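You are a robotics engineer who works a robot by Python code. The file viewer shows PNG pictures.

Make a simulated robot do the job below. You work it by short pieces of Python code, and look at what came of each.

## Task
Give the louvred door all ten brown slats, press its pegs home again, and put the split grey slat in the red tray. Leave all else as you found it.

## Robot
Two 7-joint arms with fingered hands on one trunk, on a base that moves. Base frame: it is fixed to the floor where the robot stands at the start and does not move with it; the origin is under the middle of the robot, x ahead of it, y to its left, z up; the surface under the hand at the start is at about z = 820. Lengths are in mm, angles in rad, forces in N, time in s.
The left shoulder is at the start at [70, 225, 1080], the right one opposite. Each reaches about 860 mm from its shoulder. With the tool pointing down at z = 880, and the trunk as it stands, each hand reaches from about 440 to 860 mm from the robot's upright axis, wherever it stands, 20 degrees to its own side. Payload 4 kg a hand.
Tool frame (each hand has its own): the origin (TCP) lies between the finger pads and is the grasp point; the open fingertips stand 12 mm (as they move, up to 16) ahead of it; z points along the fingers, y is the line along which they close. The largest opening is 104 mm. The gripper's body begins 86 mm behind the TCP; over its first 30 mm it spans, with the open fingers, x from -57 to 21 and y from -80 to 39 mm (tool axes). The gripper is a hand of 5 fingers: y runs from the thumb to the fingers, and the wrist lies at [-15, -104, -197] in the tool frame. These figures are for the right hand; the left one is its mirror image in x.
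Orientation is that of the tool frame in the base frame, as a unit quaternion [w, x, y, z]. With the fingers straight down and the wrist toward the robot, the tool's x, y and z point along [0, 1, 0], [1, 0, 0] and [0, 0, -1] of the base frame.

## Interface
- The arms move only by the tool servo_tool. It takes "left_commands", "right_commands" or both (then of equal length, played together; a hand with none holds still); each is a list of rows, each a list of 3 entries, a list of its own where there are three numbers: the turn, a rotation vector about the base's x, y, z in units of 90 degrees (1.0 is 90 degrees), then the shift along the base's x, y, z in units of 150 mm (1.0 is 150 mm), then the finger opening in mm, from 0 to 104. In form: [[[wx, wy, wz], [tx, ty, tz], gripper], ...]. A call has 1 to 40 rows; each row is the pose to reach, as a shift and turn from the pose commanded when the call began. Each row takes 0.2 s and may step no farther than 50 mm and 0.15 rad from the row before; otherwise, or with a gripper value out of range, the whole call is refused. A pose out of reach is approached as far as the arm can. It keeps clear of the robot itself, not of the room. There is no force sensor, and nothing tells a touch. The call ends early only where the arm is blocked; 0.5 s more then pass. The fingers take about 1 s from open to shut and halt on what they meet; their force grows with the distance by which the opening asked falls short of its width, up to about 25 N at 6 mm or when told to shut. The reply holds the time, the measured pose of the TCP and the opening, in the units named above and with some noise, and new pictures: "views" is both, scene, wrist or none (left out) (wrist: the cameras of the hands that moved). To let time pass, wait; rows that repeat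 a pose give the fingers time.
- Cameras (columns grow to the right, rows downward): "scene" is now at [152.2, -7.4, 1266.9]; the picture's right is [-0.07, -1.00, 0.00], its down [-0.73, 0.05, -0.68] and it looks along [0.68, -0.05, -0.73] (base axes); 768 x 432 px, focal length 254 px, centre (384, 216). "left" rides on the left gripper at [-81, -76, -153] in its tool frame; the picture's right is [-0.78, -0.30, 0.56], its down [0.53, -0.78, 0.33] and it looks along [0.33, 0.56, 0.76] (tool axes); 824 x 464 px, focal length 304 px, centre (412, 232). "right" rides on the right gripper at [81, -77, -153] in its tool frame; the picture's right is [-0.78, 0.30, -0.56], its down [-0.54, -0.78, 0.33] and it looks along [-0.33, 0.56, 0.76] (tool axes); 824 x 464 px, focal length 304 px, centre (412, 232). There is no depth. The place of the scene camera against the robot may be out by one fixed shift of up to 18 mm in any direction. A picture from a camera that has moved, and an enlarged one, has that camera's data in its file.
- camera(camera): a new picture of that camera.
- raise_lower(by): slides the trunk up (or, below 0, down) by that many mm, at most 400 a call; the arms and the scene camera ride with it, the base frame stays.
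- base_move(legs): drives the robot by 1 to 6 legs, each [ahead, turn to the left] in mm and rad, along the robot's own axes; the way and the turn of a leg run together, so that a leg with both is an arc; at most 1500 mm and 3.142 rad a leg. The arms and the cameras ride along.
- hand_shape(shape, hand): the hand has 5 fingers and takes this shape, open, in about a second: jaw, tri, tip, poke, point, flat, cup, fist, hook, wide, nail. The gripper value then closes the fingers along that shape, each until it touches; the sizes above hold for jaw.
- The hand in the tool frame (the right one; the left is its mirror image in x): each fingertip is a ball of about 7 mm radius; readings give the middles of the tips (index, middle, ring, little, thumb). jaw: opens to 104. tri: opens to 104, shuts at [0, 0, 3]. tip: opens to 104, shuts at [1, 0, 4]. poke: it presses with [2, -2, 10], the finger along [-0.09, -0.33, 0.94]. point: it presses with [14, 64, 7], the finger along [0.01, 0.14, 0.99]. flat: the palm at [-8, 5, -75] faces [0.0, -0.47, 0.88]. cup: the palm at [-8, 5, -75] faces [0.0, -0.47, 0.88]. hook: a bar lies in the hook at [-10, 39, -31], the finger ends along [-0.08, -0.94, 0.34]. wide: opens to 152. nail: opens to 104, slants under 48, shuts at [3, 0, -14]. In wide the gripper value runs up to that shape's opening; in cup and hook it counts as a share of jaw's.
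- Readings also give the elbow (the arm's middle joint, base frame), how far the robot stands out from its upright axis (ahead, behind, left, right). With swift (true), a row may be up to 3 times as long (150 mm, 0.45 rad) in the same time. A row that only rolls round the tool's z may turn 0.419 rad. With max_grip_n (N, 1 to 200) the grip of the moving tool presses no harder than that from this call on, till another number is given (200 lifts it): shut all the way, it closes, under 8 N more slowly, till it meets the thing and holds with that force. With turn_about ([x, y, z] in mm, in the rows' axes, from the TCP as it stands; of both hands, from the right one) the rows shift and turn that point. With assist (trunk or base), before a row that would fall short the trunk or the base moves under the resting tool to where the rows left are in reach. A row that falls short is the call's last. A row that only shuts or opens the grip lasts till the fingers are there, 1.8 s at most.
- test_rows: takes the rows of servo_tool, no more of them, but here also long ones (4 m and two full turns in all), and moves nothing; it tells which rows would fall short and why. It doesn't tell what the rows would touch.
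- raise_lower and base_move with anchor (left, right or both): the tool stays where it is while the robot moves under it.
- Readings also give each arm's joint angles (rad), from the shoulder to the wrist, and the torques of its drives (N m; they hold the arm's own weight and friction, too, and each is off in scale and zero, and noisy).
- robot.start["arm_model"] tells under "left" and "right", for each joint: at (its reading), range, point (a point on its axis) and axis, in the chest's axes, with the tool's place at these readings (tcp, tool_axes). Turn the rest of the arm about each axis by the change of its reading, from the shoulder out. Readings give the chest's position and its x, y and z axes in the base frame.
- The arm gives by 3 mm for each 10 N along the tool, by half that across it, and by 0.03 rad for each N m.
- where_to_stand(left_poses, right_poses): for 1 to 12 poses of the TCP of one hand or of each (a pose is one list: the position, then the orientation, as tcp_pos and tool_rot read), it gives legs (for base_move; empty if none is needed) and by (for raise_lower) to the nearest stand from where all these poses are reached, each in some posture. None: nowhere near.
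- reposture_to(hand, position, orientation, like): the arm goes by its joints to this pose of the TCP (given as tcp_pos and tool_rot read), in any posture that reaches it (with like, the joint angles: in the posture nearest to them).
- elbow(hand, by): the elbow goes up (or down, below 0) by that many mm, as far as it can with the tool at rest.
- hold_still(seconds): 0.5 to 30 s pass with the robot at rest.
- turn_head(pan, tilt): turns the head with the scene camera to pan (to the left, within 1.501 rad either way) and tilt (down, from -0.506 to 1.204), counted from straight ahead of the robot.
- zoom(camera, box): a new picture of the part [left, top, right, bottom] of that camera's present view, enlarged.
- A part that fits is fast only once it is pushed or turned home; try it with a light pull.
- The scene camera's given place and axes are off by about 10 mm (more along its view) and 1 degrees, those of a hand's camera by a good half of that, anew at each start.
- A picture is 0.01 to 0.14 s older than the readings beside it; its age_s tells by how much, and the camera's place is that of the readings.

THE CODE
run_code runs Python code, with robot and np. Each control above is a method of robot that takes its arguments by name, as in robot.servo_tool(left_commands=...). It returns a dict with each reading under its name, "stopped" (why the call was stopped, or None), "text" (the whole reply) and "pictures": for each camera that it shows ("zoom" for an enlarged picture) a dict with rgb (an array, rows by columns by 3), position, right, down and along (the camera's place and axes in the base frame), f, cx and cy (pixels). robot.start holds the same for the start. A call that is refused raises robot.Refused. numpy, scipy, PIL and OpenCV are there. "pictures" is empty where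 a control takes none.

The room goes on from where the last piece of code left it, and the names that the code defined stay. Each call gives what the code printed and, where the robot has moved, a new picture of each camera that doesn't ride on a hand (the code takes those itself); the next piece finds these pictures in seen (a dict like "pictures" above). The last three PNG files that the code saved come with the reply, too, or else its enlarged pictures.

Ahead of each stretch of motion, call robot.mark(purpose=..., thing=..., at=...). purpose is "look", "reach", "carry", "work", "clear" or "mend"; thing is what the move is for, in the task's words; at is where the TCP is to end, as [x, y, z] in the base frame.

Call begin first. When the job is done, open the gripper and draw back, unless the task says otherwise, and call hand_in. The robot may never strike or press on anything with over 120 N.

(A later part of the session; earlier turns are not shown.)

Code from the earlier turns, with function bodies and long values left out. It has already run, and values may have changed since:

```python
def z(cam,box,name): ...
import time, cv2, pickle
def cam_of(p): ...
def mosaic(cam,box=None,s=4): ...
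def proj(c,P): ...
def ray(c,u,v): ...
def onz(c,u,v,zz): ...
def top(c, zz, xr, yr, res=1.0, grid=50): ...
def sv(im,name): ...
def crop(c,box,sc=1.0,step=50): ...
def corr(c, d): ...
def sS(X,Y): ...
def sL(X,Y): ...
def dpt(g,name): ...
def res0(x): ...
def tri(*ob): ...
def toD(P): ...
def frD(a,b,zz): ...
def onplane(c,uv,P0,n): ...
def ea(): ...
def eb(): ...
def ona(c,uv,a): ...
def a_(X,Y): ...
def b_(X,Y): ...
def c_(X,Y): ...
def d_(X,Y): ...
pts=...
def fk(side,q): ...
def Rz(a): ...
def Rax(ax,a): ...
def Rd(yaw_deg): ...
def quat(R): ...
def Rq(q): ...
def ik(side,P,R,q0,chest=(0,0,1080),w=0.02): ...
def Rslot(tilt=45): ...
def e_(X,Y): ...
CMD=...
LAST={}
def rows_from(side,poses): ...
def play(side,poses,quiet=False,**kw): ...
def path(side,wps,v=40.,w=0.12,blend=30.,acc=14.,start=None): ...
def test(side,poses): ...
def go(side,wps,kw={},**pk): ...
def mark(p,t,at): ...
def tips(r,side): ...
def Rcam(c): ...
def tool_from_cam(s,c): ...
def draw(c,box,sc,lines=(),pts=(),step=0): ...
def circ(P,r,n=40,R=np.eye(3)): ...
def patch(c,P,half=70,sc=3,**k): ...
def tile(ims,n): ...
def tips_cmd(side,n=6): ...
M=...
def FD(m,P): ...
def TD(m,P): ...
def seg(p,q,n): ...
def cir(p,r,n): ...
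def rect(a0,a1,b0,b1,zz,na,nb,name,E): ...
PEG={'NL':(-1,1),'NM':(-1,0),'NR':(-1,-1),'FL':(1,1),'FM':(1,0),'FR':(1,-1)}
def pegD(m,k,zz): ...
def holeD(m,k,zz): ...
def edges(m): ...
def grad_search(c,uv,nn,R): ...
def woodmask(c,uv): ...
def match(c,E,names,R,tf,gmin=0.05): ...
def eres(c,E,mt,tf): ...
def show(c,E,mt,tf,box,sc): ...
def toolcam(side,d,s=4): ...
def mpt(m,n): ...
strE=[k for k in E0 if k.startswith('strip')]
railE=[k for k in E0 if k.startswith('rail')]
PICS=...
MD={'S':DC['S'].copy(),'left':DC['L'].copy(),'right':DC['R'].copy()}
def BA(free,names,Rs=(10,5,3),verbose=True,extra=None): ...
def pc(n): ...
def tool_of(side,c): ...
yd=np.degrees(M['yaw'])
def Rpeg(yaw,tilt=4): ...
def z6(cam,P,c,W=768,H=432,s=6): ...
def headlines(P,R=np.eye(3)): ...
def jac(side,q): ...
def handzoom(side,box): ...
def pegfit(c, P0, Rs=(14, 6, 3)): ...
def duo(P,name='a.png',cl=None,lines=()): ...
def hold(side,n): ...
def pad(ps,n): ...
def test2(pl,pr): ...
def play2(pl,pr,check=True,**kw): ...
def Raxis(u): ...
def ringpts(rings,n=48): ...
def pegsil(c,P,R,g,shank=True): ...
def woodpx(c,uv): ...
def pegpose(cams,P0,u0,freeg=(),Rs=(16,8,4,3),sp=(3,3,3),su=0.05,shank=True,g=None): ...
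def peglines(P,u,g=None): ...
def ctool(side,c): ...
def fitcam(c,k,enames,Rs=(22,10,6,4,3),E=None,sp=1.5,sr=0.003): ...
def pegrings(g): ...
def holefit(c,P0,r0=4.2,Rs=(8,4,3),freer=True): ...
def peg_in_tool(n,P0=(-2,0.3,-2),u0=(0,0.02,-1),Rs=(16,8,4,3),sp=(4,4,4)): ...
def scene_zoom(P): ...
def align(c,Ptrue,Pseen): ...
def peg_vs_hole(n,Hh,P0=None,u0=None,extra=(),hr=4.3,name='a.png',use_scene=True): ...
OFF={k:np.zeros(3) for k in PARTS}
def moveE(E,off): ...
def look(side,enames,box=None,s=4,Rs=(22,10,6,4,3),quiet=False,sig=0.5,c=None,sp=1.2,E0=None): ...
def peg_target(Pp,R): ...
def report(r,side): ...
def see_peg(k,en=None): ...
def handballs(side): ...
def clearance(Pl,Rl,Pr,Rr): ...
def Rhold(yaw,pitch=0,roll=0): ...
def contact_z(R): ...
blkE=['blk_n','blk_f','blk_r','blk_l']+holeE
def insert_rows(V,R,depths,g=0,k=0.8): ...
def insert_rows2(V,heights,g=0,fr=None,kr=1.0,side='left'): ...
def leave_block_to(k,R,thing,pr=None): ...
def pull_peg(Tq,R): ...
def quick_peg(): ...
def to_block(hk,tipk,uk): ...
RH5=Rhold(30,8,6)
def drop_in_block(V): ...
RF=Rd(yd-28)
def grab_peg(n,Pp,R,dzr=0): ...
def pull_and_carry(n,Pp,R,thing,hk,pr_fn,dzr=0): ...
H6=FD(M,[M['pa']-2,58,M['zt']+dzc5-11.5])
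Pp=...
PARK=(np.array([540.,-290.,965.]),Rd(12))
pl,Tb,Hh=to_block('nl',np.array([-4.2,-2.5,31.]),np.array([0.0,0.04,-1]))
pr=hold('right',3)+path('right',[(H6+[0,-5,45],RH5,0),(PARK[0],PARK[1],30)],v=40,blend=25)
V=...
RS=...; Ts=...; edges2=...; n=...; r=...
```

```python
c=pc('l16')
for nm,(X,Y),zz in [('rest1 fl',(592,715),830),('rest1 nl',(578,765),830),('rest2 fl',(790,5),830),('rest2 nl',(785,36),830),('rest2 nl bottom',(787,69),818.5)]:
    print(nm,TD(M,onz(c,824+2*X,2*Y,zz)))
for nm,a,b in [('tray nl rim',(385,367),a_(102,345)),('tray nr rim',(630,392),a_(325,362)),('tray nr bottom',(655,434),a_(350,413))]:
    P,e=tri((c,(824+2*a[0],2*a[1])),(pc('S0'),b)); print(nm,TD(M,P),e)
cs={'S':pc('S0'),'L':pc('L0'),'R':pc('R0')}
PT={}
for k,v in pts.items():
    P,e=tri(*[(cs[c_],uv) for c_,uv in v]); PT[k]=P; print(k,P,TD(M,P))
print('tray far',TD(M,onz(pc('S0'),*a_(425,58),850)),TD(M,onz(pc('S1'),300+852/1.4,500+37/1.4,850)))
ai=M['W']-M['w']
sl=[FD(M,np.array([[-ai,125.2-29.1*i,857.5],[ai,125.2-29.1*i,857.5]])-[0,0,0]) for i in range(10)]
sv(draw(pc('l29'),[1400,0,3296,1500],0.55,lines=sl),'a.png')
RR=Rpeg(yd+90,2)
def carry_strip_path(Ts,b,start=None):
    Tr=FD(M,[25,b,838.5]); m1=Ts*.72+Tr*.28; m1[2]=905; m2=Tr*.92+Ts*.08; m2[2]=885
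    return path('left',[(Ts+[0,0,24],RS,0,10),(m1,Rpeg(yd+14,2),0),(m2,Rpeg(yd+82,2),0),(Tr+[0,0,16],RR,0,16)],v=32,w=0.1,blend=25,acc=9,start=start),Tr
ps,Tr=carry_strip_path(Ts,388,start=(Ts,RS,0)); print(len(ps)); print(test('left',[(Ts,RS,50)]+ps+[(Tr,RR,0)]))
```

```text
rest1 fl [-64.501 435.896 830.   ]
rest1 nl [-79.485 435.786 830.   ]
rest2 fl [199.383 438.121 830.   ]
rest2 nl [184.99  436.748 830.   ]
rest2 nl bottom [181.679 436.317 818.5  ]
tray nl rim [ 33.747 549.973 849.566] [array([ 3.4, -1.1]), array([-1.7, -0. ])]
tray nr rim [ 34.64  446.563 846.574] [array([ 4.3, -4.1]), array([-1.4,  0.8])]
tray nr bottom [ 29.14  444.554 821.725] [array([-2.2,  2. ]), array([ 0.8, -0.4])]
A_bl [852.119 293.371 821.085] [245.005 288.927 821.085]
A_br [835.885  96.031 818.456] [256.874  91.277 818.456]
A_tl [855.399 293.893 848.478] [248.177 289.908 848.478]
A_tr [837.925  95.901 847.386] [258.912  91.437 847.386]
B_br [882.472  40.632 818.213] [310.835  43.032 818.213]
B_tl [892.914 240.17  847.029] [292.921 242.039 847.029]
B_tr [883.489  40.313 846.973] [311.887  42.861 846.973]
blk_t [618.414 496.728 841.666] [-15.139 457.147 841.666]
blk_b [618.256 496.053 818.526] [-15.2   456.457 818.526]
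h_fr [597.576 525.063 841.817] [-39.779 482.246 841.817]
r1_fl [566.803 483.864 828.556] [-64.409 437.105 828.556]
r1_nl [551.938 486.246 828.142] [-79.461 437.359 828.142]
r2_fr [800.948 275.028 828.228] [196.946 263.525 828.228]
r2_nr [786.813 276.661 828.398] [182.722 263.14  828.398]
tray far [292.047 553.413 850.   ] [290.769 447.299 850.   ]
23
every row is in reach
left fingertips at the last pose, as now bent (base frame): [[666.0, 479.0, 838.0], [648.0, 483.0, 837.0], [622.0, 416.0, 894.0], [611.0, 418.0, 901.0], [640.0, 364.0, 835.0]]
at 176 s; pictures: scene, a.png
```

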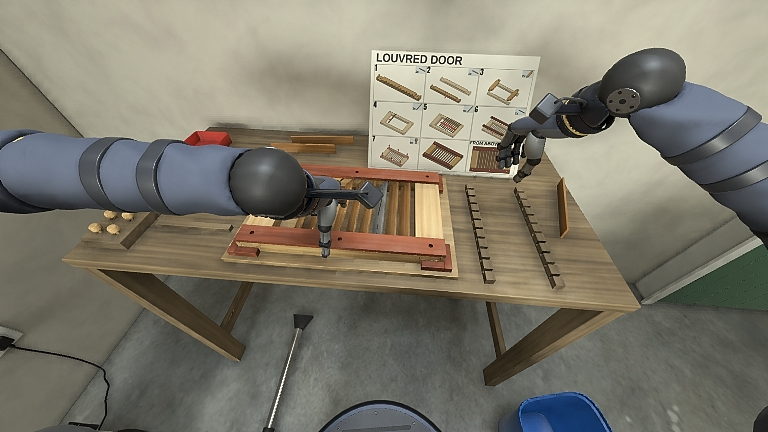

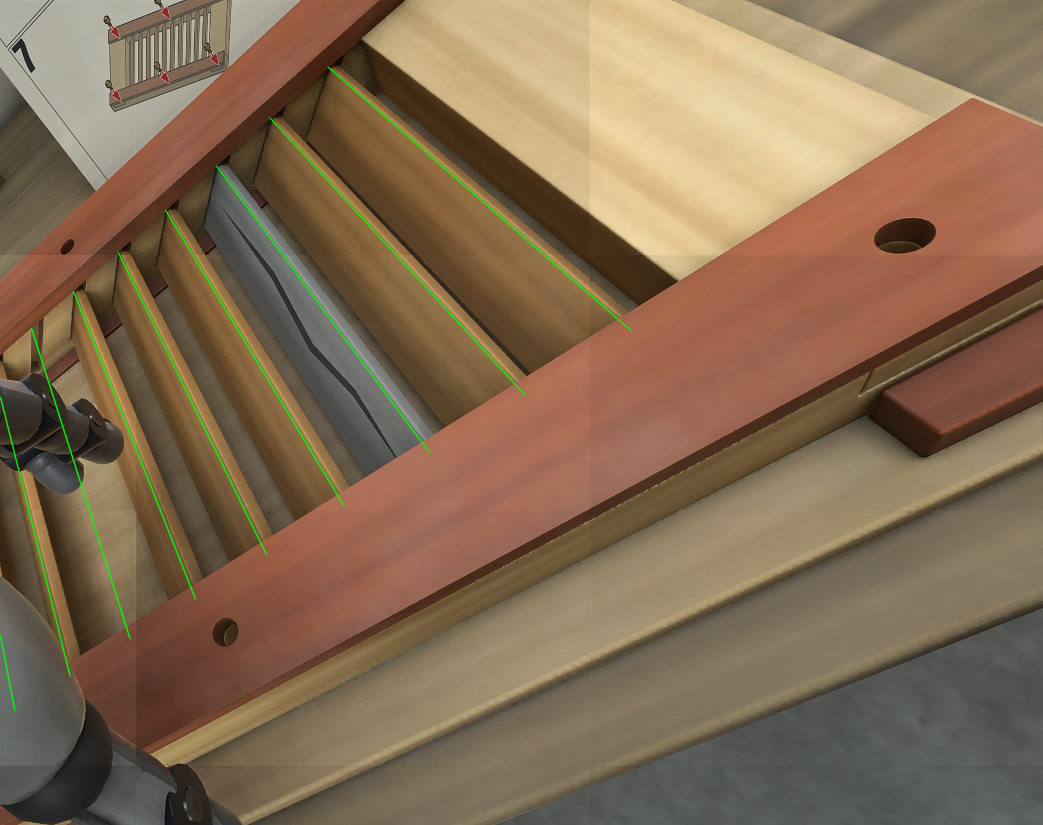

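```python
Pt,Rt=PICS['l29']['tool']; off=Pt-CMD['left'][0]
RS=Rz(0.003)@Rpeg(yd,2)
Ts=FD(M,[-M['pa']+0.3-0.8,8.5,866.0])-off*0.7; print(Ts)
ps=[(Ts+[0,0,dz],RS,g) for dz,g in ((33,70),(22,56),(12,54),(5,54),(1,54),(0,54))]
r=play('left',ps); f=np.array(r['left_fingertips']); print(f[[0,1,4]])
r=play('left',[(Ts,RS,0)]*3,max_grip_n=12); f=np.array(r['left_fingertips']); print(f[[0,1,4]])
o=scene_zoom(Ts); sv(tile([handzoom('left',[310,200,536,327])[:,100:700],patch(o,Ts,116,2)],2),'a.png')
```

```text
[459.428  66.419 865.623]
t=179.2 left [459.3  65.9 866.3] err [-0.1 -0.5  0.7] [ 0.001  0.002 -0.005] gap 53.3 tq [12.63, 0.14, 5.71, -0.65] margin 0.26 j4 
[[ -9.4  32.9   4.4]
 [  9.2  33.8   3.6]
 [ -0.3 -34.4   3.6]]
t=180.9 left [459.6  66.  866.4] err [ 0.2 -0.4  0.8] [ 0.001  0.002 -0.005] gap 33.7 tq [13.28, -0.44, 6.09, -0.62] margin 0.26 j4 
[[ -8.9  22.7   4.4]
 [  8.6  23.4   3.7]
 [ -0.6 -25.5   2.8]]
at 181 s; pictures: scene, a.png
```

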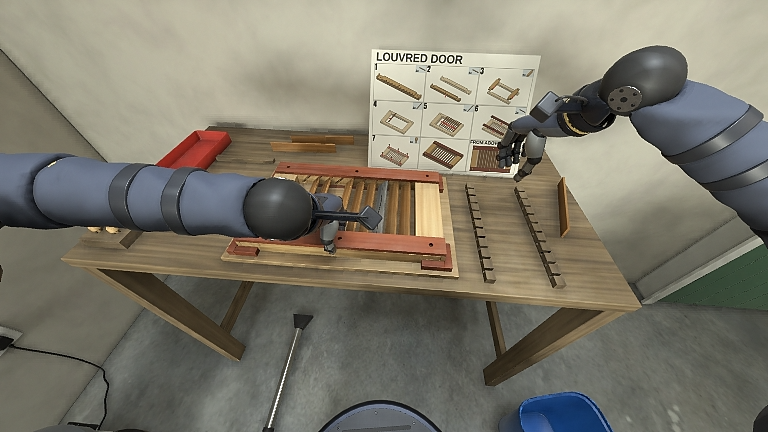

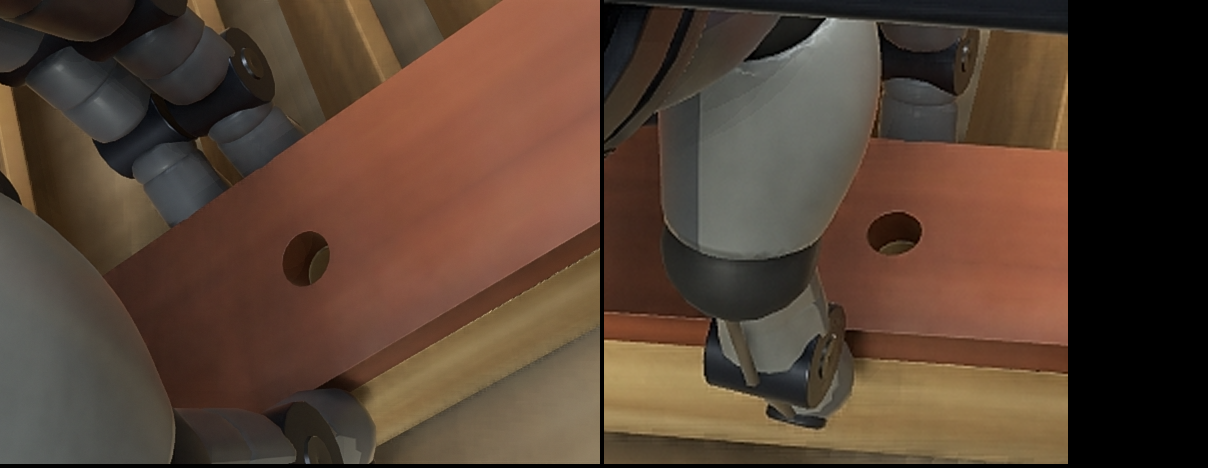

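```python
Tr=FD(M,[15,388,836.3]); mark('carry','near cover strip',Tr)
r=play('left',[(Ts+[0,0,dz],RS,0) for dz in (2,5,10,16,22)]); f=np.array(r['left_fingertips']); print(f[[0,1,4]])
sv(tile([handzoom('left',[206,60,824,408])],1),'a.png')
z('scene',[210,200,470,290],'b.png');
```

```text
t=182.4 left [460.6  65.7 887.7] err [ 1.2 -0.7  0.1] [ 0.001  0.002 -0.005] gap 33.4 tq [13.46, 0.08, 6.18, -0.88] margin 0.25 j4 
[[ -8.9  22.7   4.4]
 [  8.6  23.4   3.7]
 [ -0.6 -25.5   2.8]]
b.png (432, 768, 3) {'position': array([ 152.3,   -7.5, 1266.8]), 'right': array([-0.071, -0.997, -0.   ]), 'down': array([-0.73 ,  0.052, -0.682]), 'along': array([ 0.68 , -0.049, -0.732]), 'f': 749.2, 'cx': 514.0, 'cy': 130.3, 'age_s': 0.109}
at 182 s; pictures: scene, a.png, b.png
```

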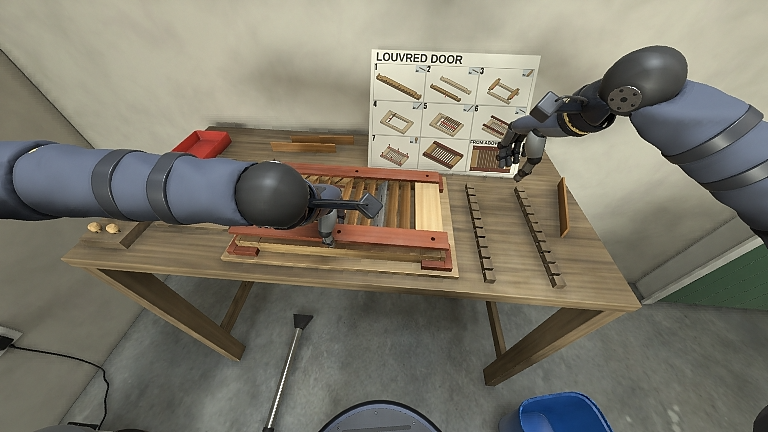

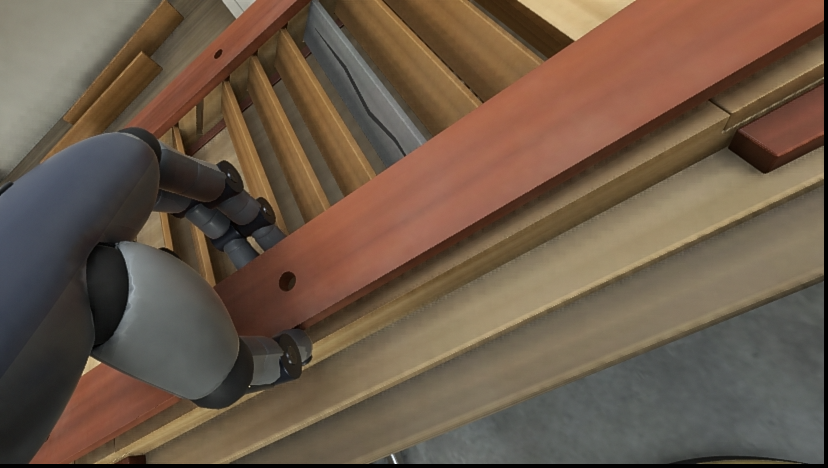

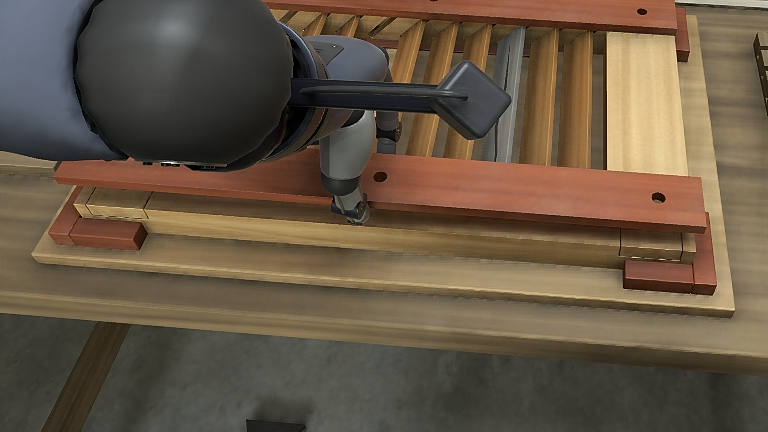

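```python
def strip_to_rest(Tr):
    P0=CMD['left'][0]; m1=P0*.68+Tr*.32; m1[2]=905; m2=Tr*.9+P0*.1; m2[2]=888
    return path('left',[(m1,Rpeg(yd+14,2),0),(m2,Rpeg(yd+82,2),0),(Tr+[0,0,9],RR,0,14)],v=32,w=0.1,blend=25,acc=9)
ps=strip_to_rest(Tr); t=test('left',ps); print(t[:60])
if t.startswith('every'):
    r=play('left',ps); f=np.array(r['left_fingertips']); print(f[[0,1,4]])
    p=robot.camera(camera='left')['pictures']['left']; sv(np.asarray(p['rgb']).astype(np.uint8),'a.png')
    z('scene',[60,110,330,270],'b.png')
```

```text
every row is in reach
left fingertips at the last pose, as n
t=187.4 left [637.4 425.  845.2] err [-1.1  1.  -0.1] [-0.003  0.003  0.003] gap 33.4 tq [16.5, -0.54, 5.48, -0.5] margin 0.35 j6 
[[ -8.9  22.7   4.4]
 [  8.6  23.4   3.7]
 [ -0.6 -25.5   2.8]]
b.png (432, 768, 3) {'position': array([ 152.4,   -7.2, 1269.3]), 'right': array([-0.071, -0.997,  0.   ]), 'down': array([-0.73 ,  0.052, -0.682]), 'along': array([ 0.68 , -0.049, -0.732]), 'f': 684.8, 'cx': 894.3, 'cy': 286.2, 'age_s': 0.119}
at 187 s; pictures: scene, a.png, b.png
```

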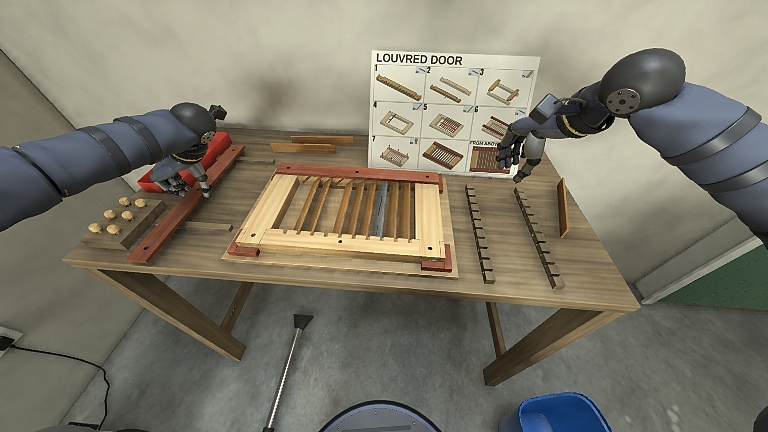

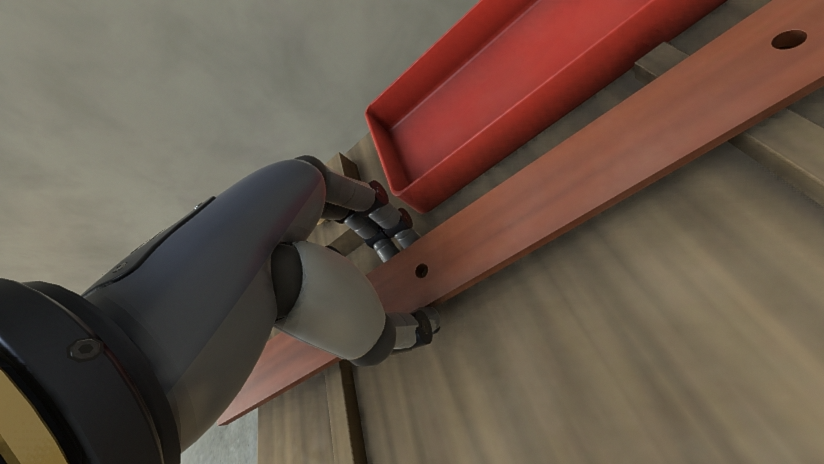

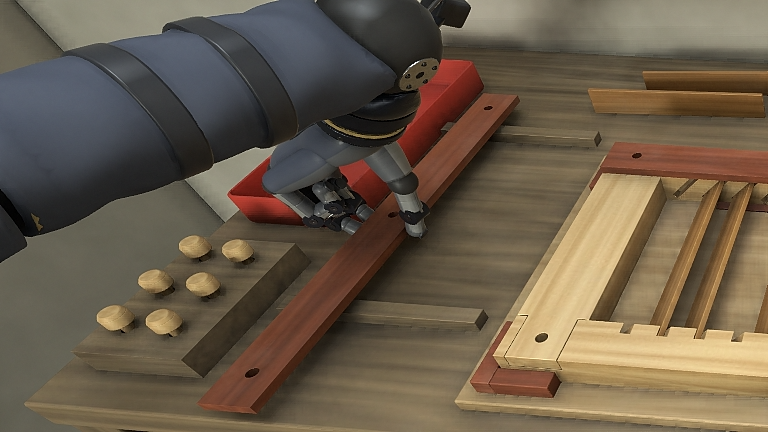

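```python
r=play('left',[(Tr+[0,0,dz],RR,0) for dz in (5,2,0,-0.7)]); TrN=Tr.copy()
mark('clear','near cover strip',Tr+[0,0,40])
r=play('left',[(CMD['left'][0],RR,52)])
RSF=Rpeg(yd,2); TsF=FD(M,[M['pa']-0.6+1.0,-6.3,866.0])
mid=Tr*.5+TsF*.5; mid[2]=915
mark('reach','far cover strip',TsF)
r=go('left',[(Tr+[0,0,42],RR,54,16),(mid,Rpeg(yd+42,2),54),(TsF+[0,0,40],RSF,54),(TsF+[0,0,24],RSF,54,12)],v=42,blend=25)
E2=edges2(M)
for k in PEG: E2[('stileN' if k[0]=='N' else 'stileF')+'_h'+k]=cir(pegD(M,k,M['zt']-8),4.2,16)
en=[k for k in E2 if k.startswith('stripF') or k.startswith('rail')]
n=look('left',en+['stileN_f'],[206,0,824,464],E0=E2,sig=1.0)
sv(show(pc(n),PICS[n]['E'],PICS[n]['mt'],lambda P:FD(M,P),[824,0,3296,1856],0.4),'a.png')
```

```text
t=188.3 left [638.6 424.4 836.9] err [0.1 0.4 1.3] [ 0.001 -0.002 -0.001] gap 33.5 tq [14.65, -0.69, 4.88, -1.03] margin 0.36 j6 
t=189.8 left [637.6 424.4 834.9] err [-0.9  0.4 -0.7] [ 0.001  0.    -0.001] gap 51.9 tq [16.89, 0.09, 5.42, -0.74] margin 0.37 j6 
t=194.1 left [678.9  19.7 890.7] err [ 1.5 -0.4  0.7] [-0.001  0.005 -0.   ] gap 53.1 tq [18.23, -0.26, 6.1, -1.11] margin 0.70 j2 
l30 d-md [ 0.269 -0.683 -0.014  0.001  0.001  0.001] n 107 inl 59 {'railL': [-0.0, 0.0, 0.1], 'railR': [0.0, 0.7, 0.2], 'stileN': [-0.0, -0.0, -0.0], 'stripF': [-0.3, -0.4, 0.9]}
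   tool [677.938  18.588 888.9  ] -cmd [ 0.514 -1.537 -1.1  ] [ 0.001  0.002 -0.004]
at 194 s; pictures: scene, a.png
```

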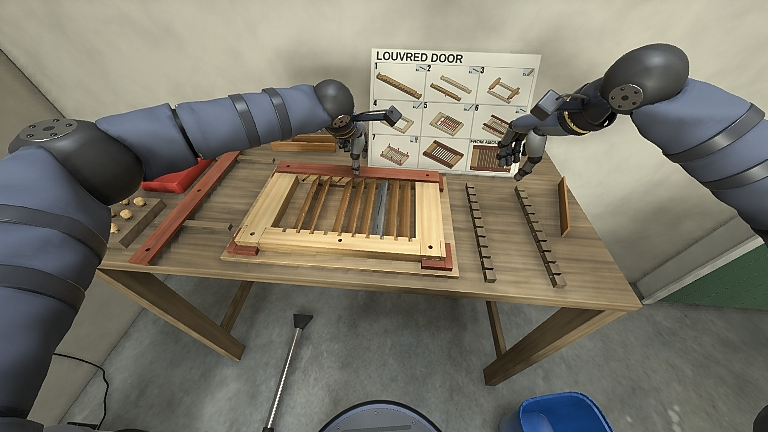

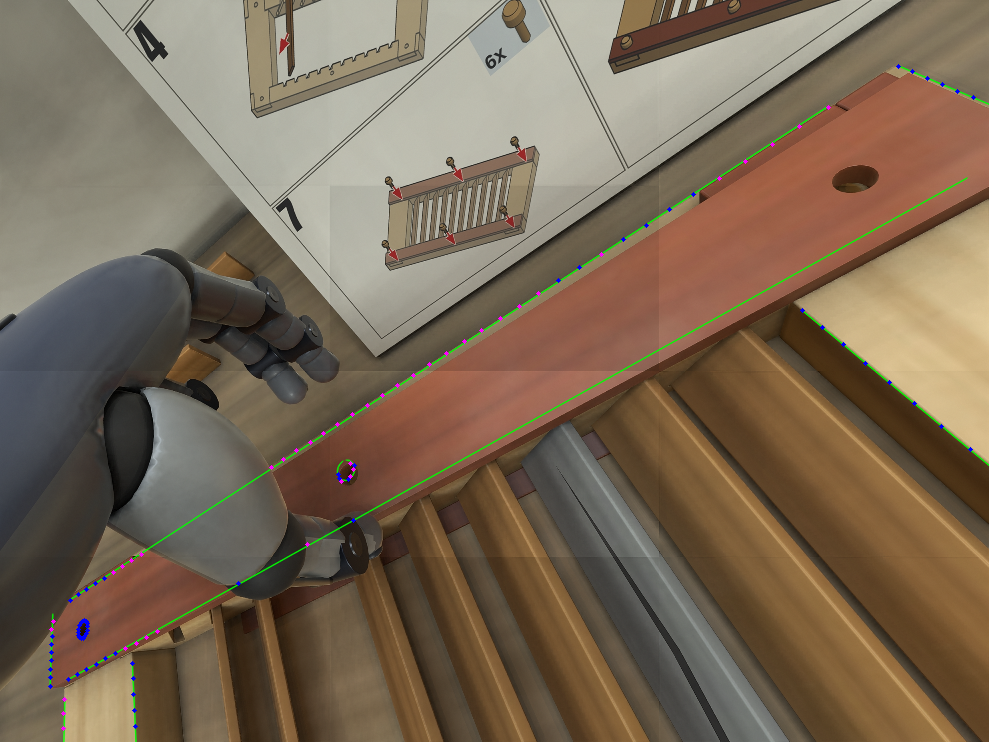

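```python
OFF['stripF']=np.array([-0.7,-0.4,-1.5])
n=look('left',[k for k in en if k!='stripF_f'],c=PICS['l30']['c'],E0=E2,sig=1.5,Rs=(30,20,10,6,4,3))
sv(show(pc(n),PICS[n]['E'],PICS[n]['mt'],lambda P:FD(M,P),[824,0,3296,1856],0.4),'a.png')
```

```text
l31 d-md [-0.208 -0.936  0.151  0.001  0.001 -0.001] n 117 inl 87 {'railL': [0.0, -0.1, 0.1], 'railR': [0.0, 0.7, 0.2], 'stripF': [-2.0, -0.5, -1.1]}
   tool [678.395  18.647 889.06 ] -cmd [ 0.971 -1.478 -0.94 ] [-0.     0.002 -0.003]
at 194 s; pictures: a.png
```

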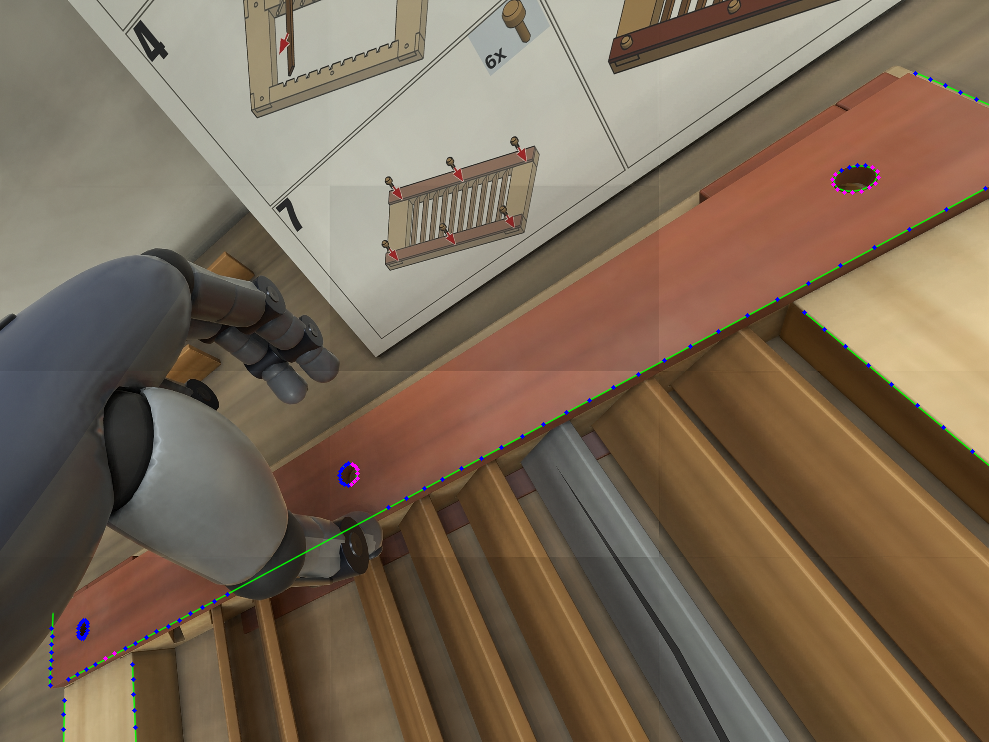

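```python
Pt,Rt=PICS[n]['tool']; off=Pt-CMD['left'][0]
RSF=Rz(-0.003)@Rpeg(yd,2)
TsF=FD(M,[M['pa']-2.0+1.0,-6.3,866.4])-off*0.8; print(TsF)
r=play('left',[(TsF+[0,0,dz],RSF,54) for dz in (17,10,4,1,0)]+[(TsF,RSF,0)]*3,max_grip_n=12); f=np.array(r['left_fingertips']); print(f[[0,1,4]])
Tr=FD(M,[25,315,836.3+0.4]); mark('carry','far cover strip',Tr)
r=play('left',[(TsF+[0,0,dz],RSF,0) for dz in (2,5,10,16,22)]); f=np.array(r['left_fingertips']); print(f[[0,1,4]])
z('scene',[250,130,470,220],'b.png')
def strip_poly(P,R,cb):  # corners of the held strip
    return np.array([[x,y,z_] for x in(-211-cb,211-cb) for y in(-21,19) for z_ in(0,8)])@R.T+P
P0=CMD['left'][0]; m0=P0+FD(M,[-30,70,0])-FD(M,[0,0,0]); m0[2]=900; m1=FD(M,[45,190,905]); m2=FD(M,[27,300,888])
ps=path('left',[(m0,Rpeg(yd+4,2),0),(m1,Rpeg(yd+38,2),0),(m2,Rpeg(yd+85,2),0),(Tr+[0,0,9],RR,0,14)],v=32,w=0.1,blend=25,acc=9)
for P,R,g in ps[::2]:
    Q=TD(M,strip_poly(P,R,-6.3)); i=Q[:,0].argmax(); print(np.round(Q[i]),'sheet gap %.0f'%(184+(Q[i,2]-824)*0.57-Q[i,0]) if Q[i,1]<10 else '',end='; ')
print(test('left',ps)[:40])
```

```text
[675.261  21.505 867.152]
t=197.1 left [674.1  21.3 868. ] err [-1.2 -0.2  0.8] [0.001 0.005 0.004] gap 35.6 tq [18.64, 0.08, 6.58, -0.9] margin 0.71 j2 
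[[ -8.3  23.4   3.7]
 [  8.2  23.1   4.2]
 [ -0.3 -25.8   3.7]]
t=198.6 left [675.9  20.2 889.6] err [ 0.6 -1.3  0.4] [-0.     0.004  0.004] gap 35.3 tq [17.68, -0.47, 6.48, -0.84] margin 0.71 j2 
[[ -8.3  23.4   3.7]
 [  8.2  23.1   4.2]
 [ -0.3 -25.8   3.7]]
b.png (432, 768, 3) {'position': array([ 152.4,   -7.5, 1265.6]), 'right': array([-0.071, -0.997,  0.   ]), 'down': array([-0.73 ,  0.052, -0.682]), 'along': array([ 0.68 , -0.049, -0.732]), 'f': 885.4, 'cx': 467.8, 'cy': 359.1, 'age_s': 0.102}
[ 126. -203.  883.] sheet gap 92; [ 118. -167.  888.] sheet gap 103; [ 126. -114.  893.] sheet gap 98; [152. -59. 895.] sheet gap 72; [175.   3. 897.] sheet gap 50; [196.  64. 896.] ; [215. 122. 892.] ; [228. 183. 888.] ; [234. 248. 884.] ; [233. 298. 878.] ; [231. 319. 858.] ; [230. 334. 838.] ; every row is in reach
left fingertips at
at 199 s; pictures: scene, b.png
```

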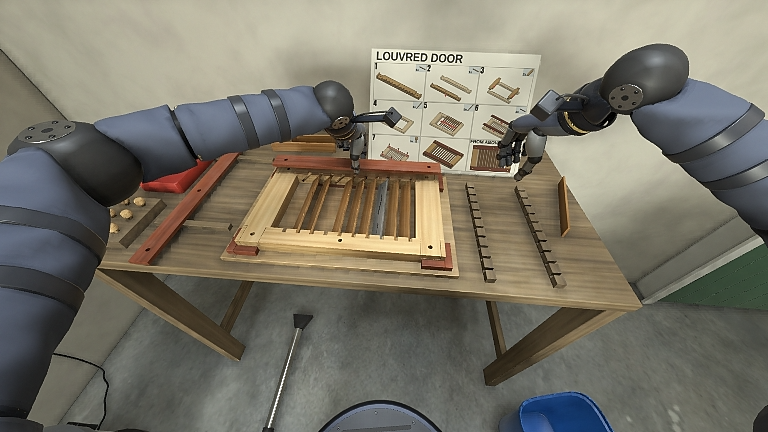

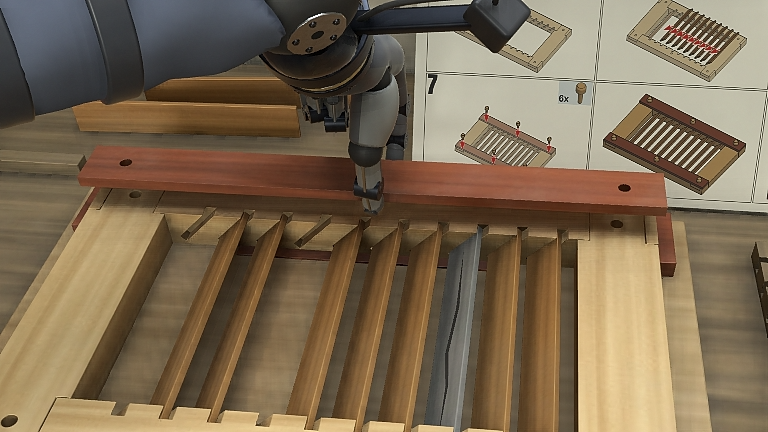

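```python
r=play('left',ps+[(Tr+[0,0,dz],RR,0) for dz in (5,2,0,-0.8)]); TrF=Tr.copy()
mark('clear','far cover strip',Tr+[0,0,40])
r=play('left',[(CMD['left'][0],RR,52)])
z('scene',[60,110,330,270],'b.png')
ai=M['W']-M['w']
c=mosaic('scene',[220,140,476,290],6); c=corr(c,MD['S'])
sv(crop(c,[1650,960,2700,1500],1.4,0),'a.png')
```

```text
t=204.0 left [638.3 350.3 839.1] err [ 0.3 -0.   3.2] [-0.003  0.003  0.001] gap 32.4 tq [15.29, -1.56, 5.07, -0.59] margin 0.27 j6 
t=205.5 left [638.8 349.2 836.5] err [ 0.8 -1.1  0.6] [-0.001  0.003 -0.001] gap 51.8 tq [17.63, 0.33, 5.16, -0.97] margin 0.27 j6 
b.png (432, 768, 3) {'position': array([ 152.2,   -7.5, 1264.3]), 'right': array([-0.072, -0.997,  0.   ]), 'down': array([-0.73 ,  0.052, -0.682]), 'along': array([ 0.68 , -0.049, -0.732]), 'f': 684.8, 'cx': 894.3, 'cy': 286.2, 'age_s': 0.109}
at 206 s; pictures: scene, b.png, a.png
```

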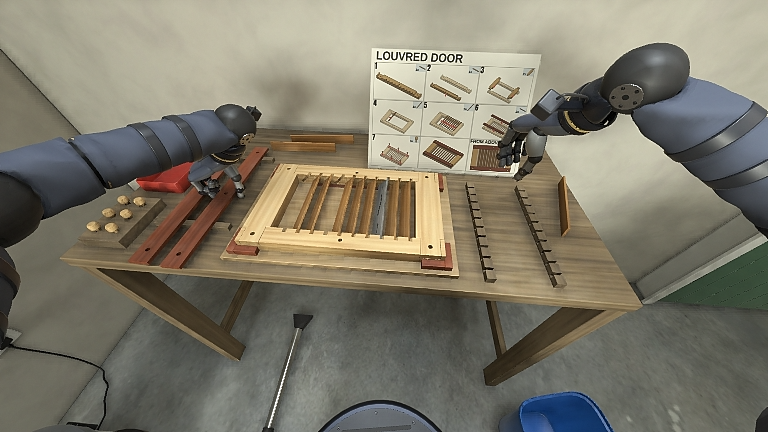

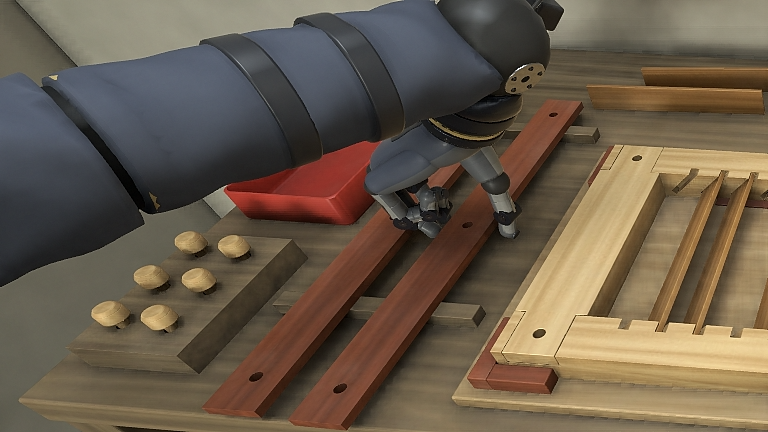

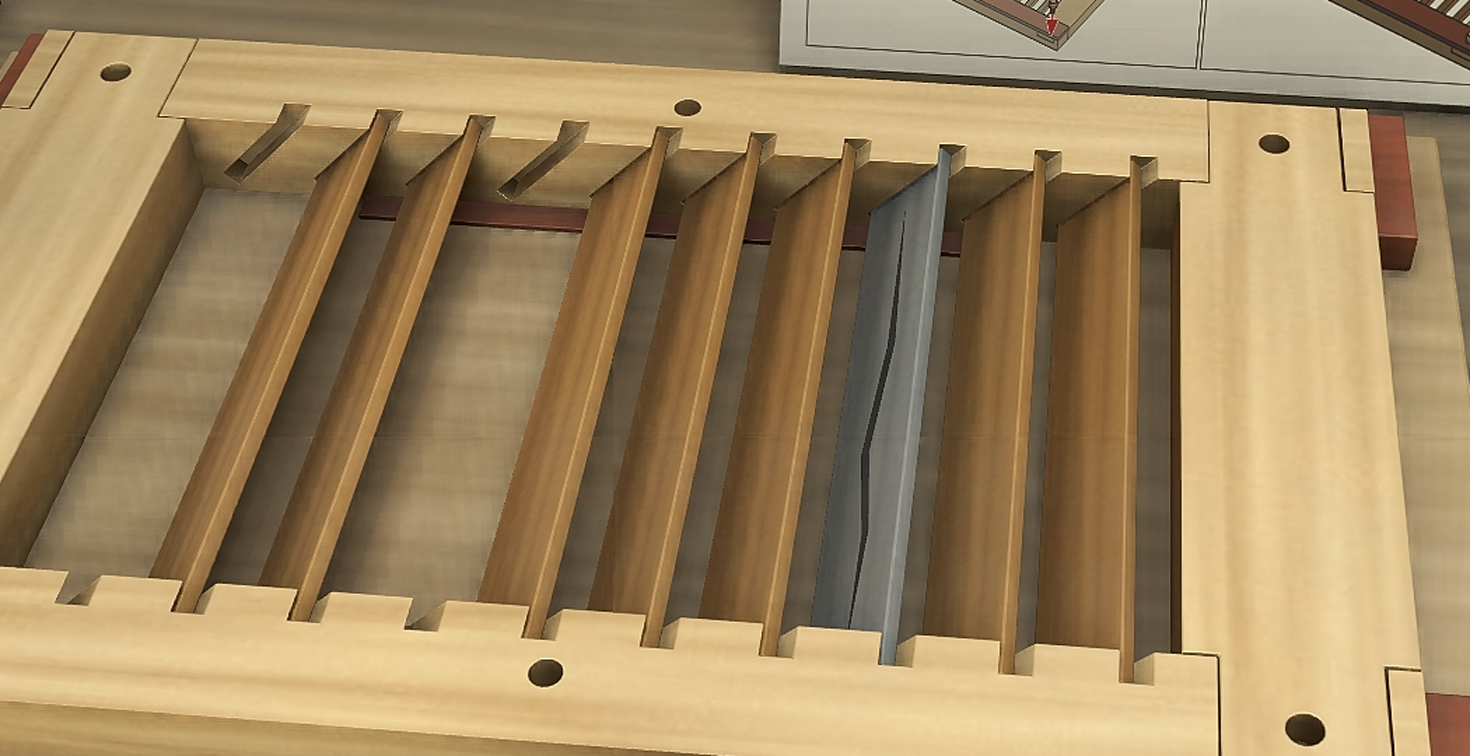

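```python
def edges3(m):
    E=edges(m); ai=m['W']-m['w']; zs=m['zt']-m['ts']; o={}
    for s,S in((1,'F'),(-1,'N')):
        o['stile'+S+'_o']=seg((s*m['W'],-155,zs),(s*m['W'],155,zs),40)
        P=np.array([[s*ai,m['sb0']-m['sp']*i+d,zs] for i in range(10) for d in (4,8,12)]); o['stile'+S+'_i']=(P,np.tile([0,1.,0],(len(P),1)))
        o['stile'+S+'_hM']=cir((s*m['pa'],0,zs),m['hs'],16)
        for t,T in((1,'L'),(-1,'R')): o['rail'+T+'_h'+S]=cir((s*m['pa'],t*m['pb'],m['zr']),m['hs2'],16)
    for k in E:
        if k.startswith('rail') or k.startswith('blk') or k.startswith('hole'): o[k]=E[k]
    return o
M.update(sb0=124.7,sp=29.1,hs=4.0,hs2=4.4)
E3=edges3(M); frE=[k for k in E3 if k.startswith('stile') or k.startswith('rail')]
ns=look('scene',frE+['blk_f','blk_r','blk_n'],[60,100,500,316],E0=E3,sig=0.7)
nr=look('right',frE,[0,0,412,464],E0=E3,sig=0.7)
def topD(c,zz,ar,br,res=0.25,grid=10):
    As=np.arange(ar[1],ar[0],-res); Bs=np.arange(br[1],br[0],-res); A,B=np.meshgrid(As,Bs,indexing='ij')
    uv=proj(c,FD(M,np.stack([A,B,np.full_like(A,zz)],-1))).astype(np.float32)-0.5
    im=cv2.remap(c['rgb'],uv[...,0],uv[...,1],cv2.INTER_CUBIC); ov=im.copy()
    for a in range(int(np.ceil(ar[0]/grid))*grid,int(ar[1])+1,grid): r=int(round((ar[1]-a)/res)); cv2.line(ov,(0,r),(im.shape[1],r),(0,255,255),1)
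    for b in range(int(np.ceil(br[0]/grid))*grid,int(br[1])+1,grid): q=int(round((br[1]-b)/res)); cv2.line(ov,(q,0),(q,im.shape[0]),(0,255,255),1)
    im=cv2.addWeighted(im,0.8,ov,0.2,0)
    for a in range(int(np.ceil(ar[0]/grid))*grid,int(ar[1])+1,grid): cv2.putText(im,str(a),(2,int(round((ar[1]-a)/res))-2),0,0.4,(255,0,0),1)
    for b in range(int(np.ceil(br[0]/grid))*grid,int(br[1])+1,grid): cv2.putText(im,str(b),(int(round((br[1]-b)/res))+2,12),0,0.4,(255,0,0),1)
    return im
s6=corr(dict(c,**{k:PICS[ns]['c'][k] for k in('position','right','down','along')}),PICS[ns]['d'])
zs=M['zt']-8
sv(tile([topD(s6,zs,[82,108],[-15,135],0.11),topD(s6,zs,[-108,-82],[-15,135],0.11),topD(pc(nr),zs,[82,108],[-150,0],0.11),topD(s6,zs,[-108,-82],[-150,0],0.11)],1),'a.png')
```

```text
s32 d-md [-0.578 -0.293  0.387  0.     0.    -0.001] n 383 inl 377 {'railL': [0.2, 0.1, -0.2], 'railR': [0.1, -0.2, 0.2], 'stileF': [-0.1, -0.1, -0.1], 'stileN': [-0.1, -0.2, -0.2]}
r33 d-md [-0.808 -0.305 -0.311 -0.001 -0.001 -0.001] n 110 inl 77 {'railL': [0.0, 0.0, -0.0], 'railR': [-0.2, -0.3, 0.0], 'stileF': [0.4, 0.0, 0.1], 'stileN': [0.0, 0.0, 0.0]}
   tool [ 539.339 -290.107  963.686] -cmd [-0.661 -0.107 -1.314] [-0.001  0.001  0.002]
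at 206 s; pictures: a.png
```

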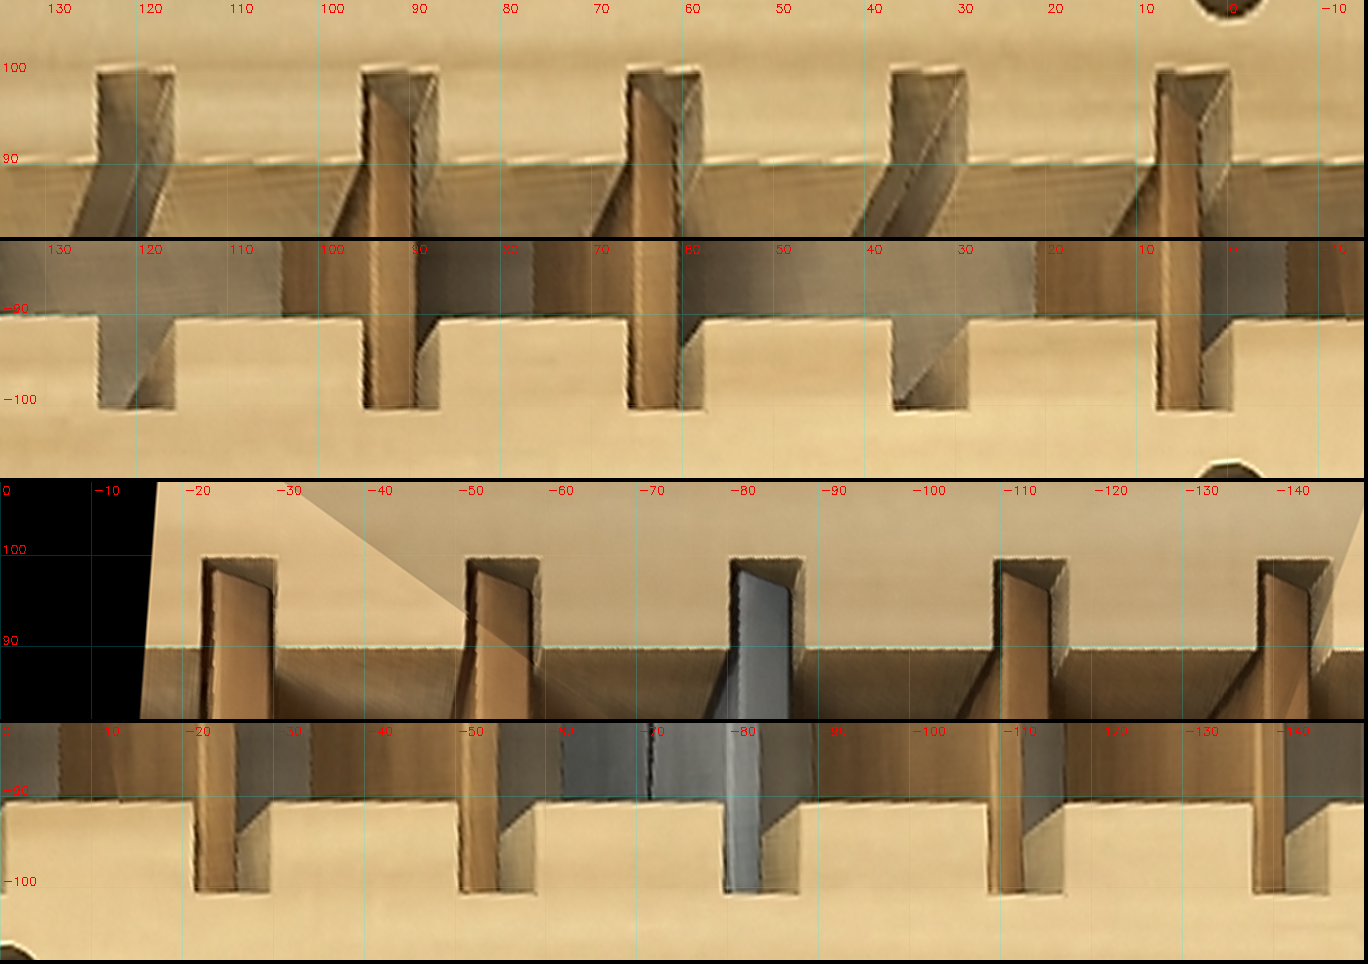

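```python
def sideview(c,x,yr=(-60,60),zr=(-70,25),res=0.17):
    Y,Z=np.meshgrid(np.arange(yr[0],yr[1],res),np.arange(zr[0],zr[1],res))
    uv=proj(c,np.stack([np.full_like(Y,x),Y,Z],-1)).astype(np.float32)-0.5
    im=cv2.remap(c['rgb'],uv[...,0],uv[...,1],cv2.INTER_CUBIC); im=np.clip((im/255.)**0.7*255,0,255).astype(np.uint8); ov=im.copy()
    for y in range(yr[0],yr[1],10): q=int((y-yr[0])/res); cv2.line(ov,(q,0),(q,im.shape[0]),(0,255,255),1)
    for zz in range(zr[0],zr[1],10): q=int((zz-zr[0])/res); cv2.line(ov,(0,q),(im.shape[1],q),(0,255,255),1)
    im=cv2.addWeighted(im,0.8,ov,0.2,0)
    for y in range(yr[0],yr[1],10): cv2.putText(im,str(y),(int((y-yr[0])/res)+2,12),0,0.4,(255,255,0),1)
    for zz in range(zr[0],zr[1],10): cv2.putText(im,str(zz),(2,int((zz-zr[0])/res)-2),0,0.4,(255,255,0),1)
    return im
a1=sideview(ctool('left',PICS['l3']['c']),-17.5); a2=sideview(ctool('left',PICS['l3']['c']),-10.)
# the right hand (jaw, 28 mm) as the scene camera sees it, in its tool frame
Pr,Rr=PICS[nr]['tool']; o=scene_zoom(Pr+[0,0,25])
ot=dict(o); ot['position']=Rr.T@(o['position']-Pr)
for k in('right','down','along'): ot[k]=Rr.T@o[k]
print(ot['position'],LAST['right_fingertips'])
sv(tile([a1,a2],2),'a.png')
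```

```text
[ 358.72  -329.344 -304.273] [[6.0, 21.9, 3.8], [-11.5, 21.9, 3.6], [-26.8, 21.6, 0.0], [-43.2, 23.6, -11.5], [-0.4, -23.0, 3.5]]
at 206 s; pictures: a.png
```

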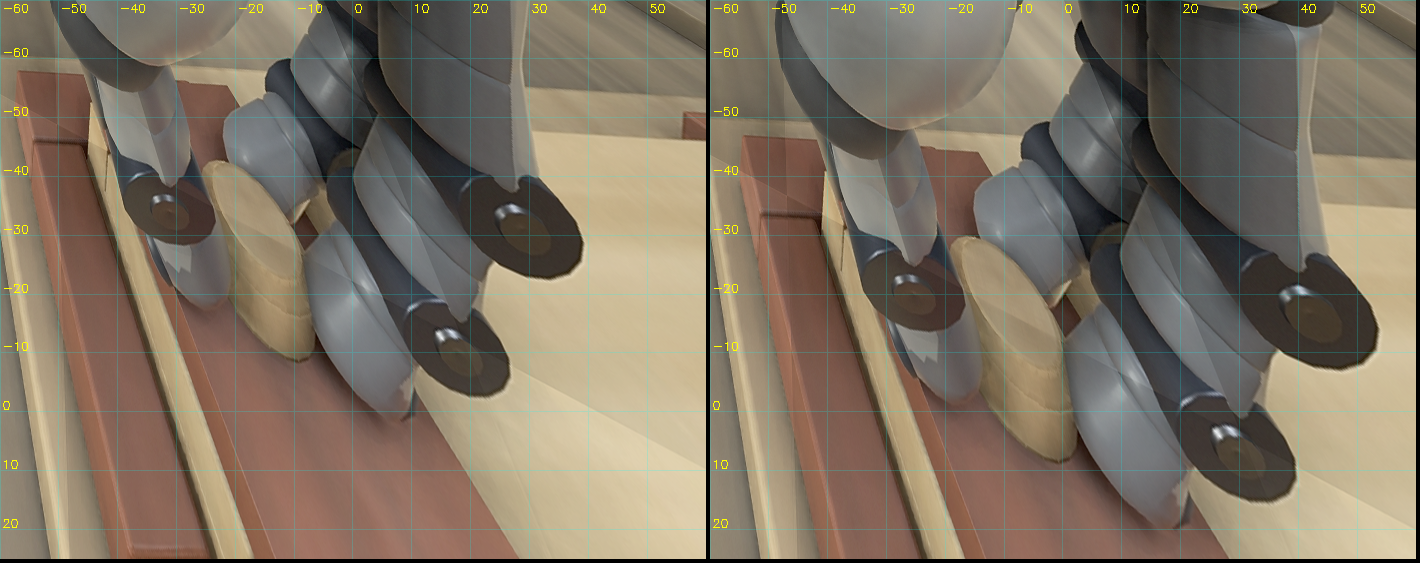

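```python
cm=ctool('right',mosaic('right',[330,150,640,464],4))
sv(tile([patch(cm,[5,5,-18],330,1.05,step=100),patch(ot,[5,5,-18],165,2.1,step=50)],2),'a.png')
print(proj(cm,[5,5,-18])-330,proj(ot,[5,5,-18])-165)
```

```text
[1383.711  782.289] [188.139  62.813]
at 206 s; pictures: a.png
```

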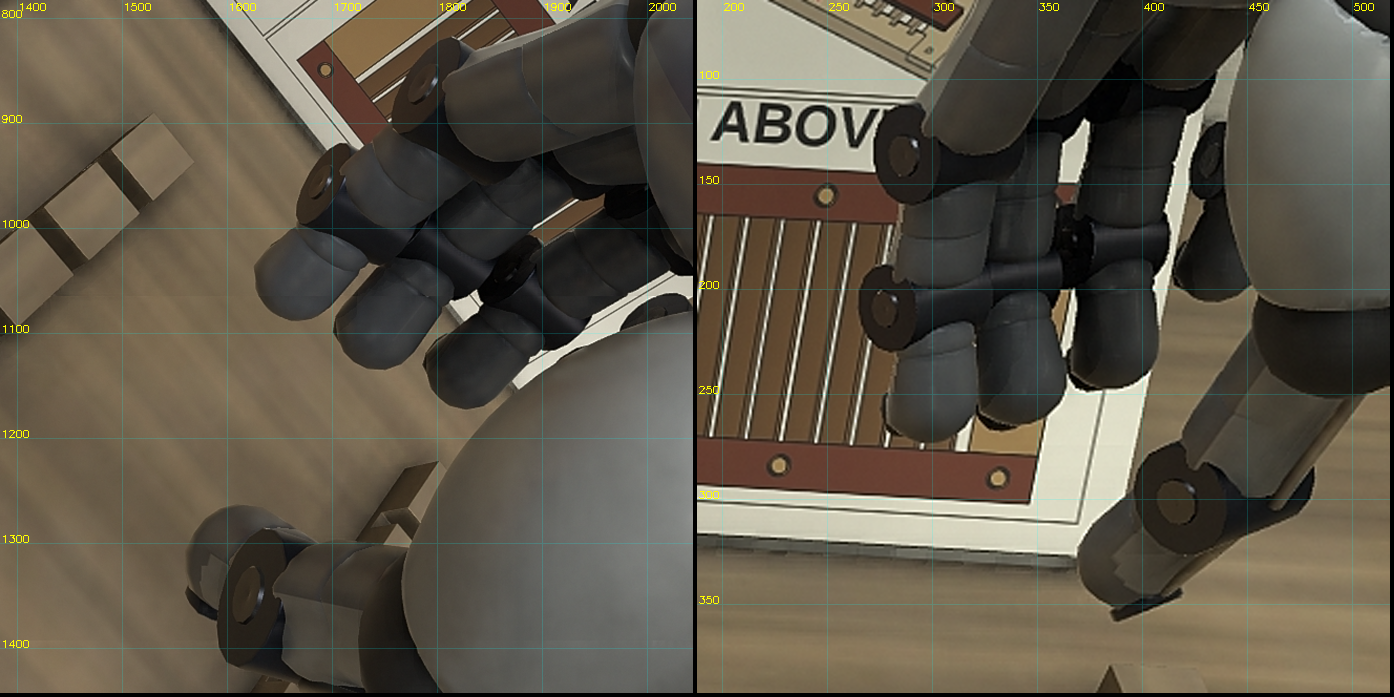

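```python
hA=lambda X,Y:(1383+X/1.05,782+Y/1.05); hB=lambda X,Y:(188+(X-697)/2.1,62+Y/2.1)
J={'idx ball':((297,277),(932,398)),'mid ball':((379,323),(1020,380)),'idx DIP cap':((317,183),(886,309)),'idx PIP cap':((421,87),(903,156)),
   'th ball':((238,556),(1127,556)),'th IP cap':((248,592),(1178,501))}
for k,(a,b) in J.items():
    P,e=tri((cm,hA(*a)),(ot,hB(*b))); print(k,P,e)
```

```text
idx ball [ 4.831 22.823  3.483] [array([0.3, 1.8]), array([-0.9, -0.4])]
mid ball [-12.548  24.132   3.918] [array([0.8, 2.9]), array([-1.5, -0.5])]
idx DIP cap [ 13.914  30.281 -10.316] [array([0.1, 1.7]), array([-0.7, -0.5])]
idx PIP cap [ 15.602  37.037 -34.268] [array([ 0., -0.]), array([0., 0.])]
th ball [ -1.259 -20.857   3.988] [array([1.1, 2.3]), array([-1.2, -0.2])]
th IP cap [  6.14  -30.77  -15.349] [array([1.9, 3.8]), array([-1.9, -0.2])]
at 206 s; pictures: none, as the robot has not moved
```

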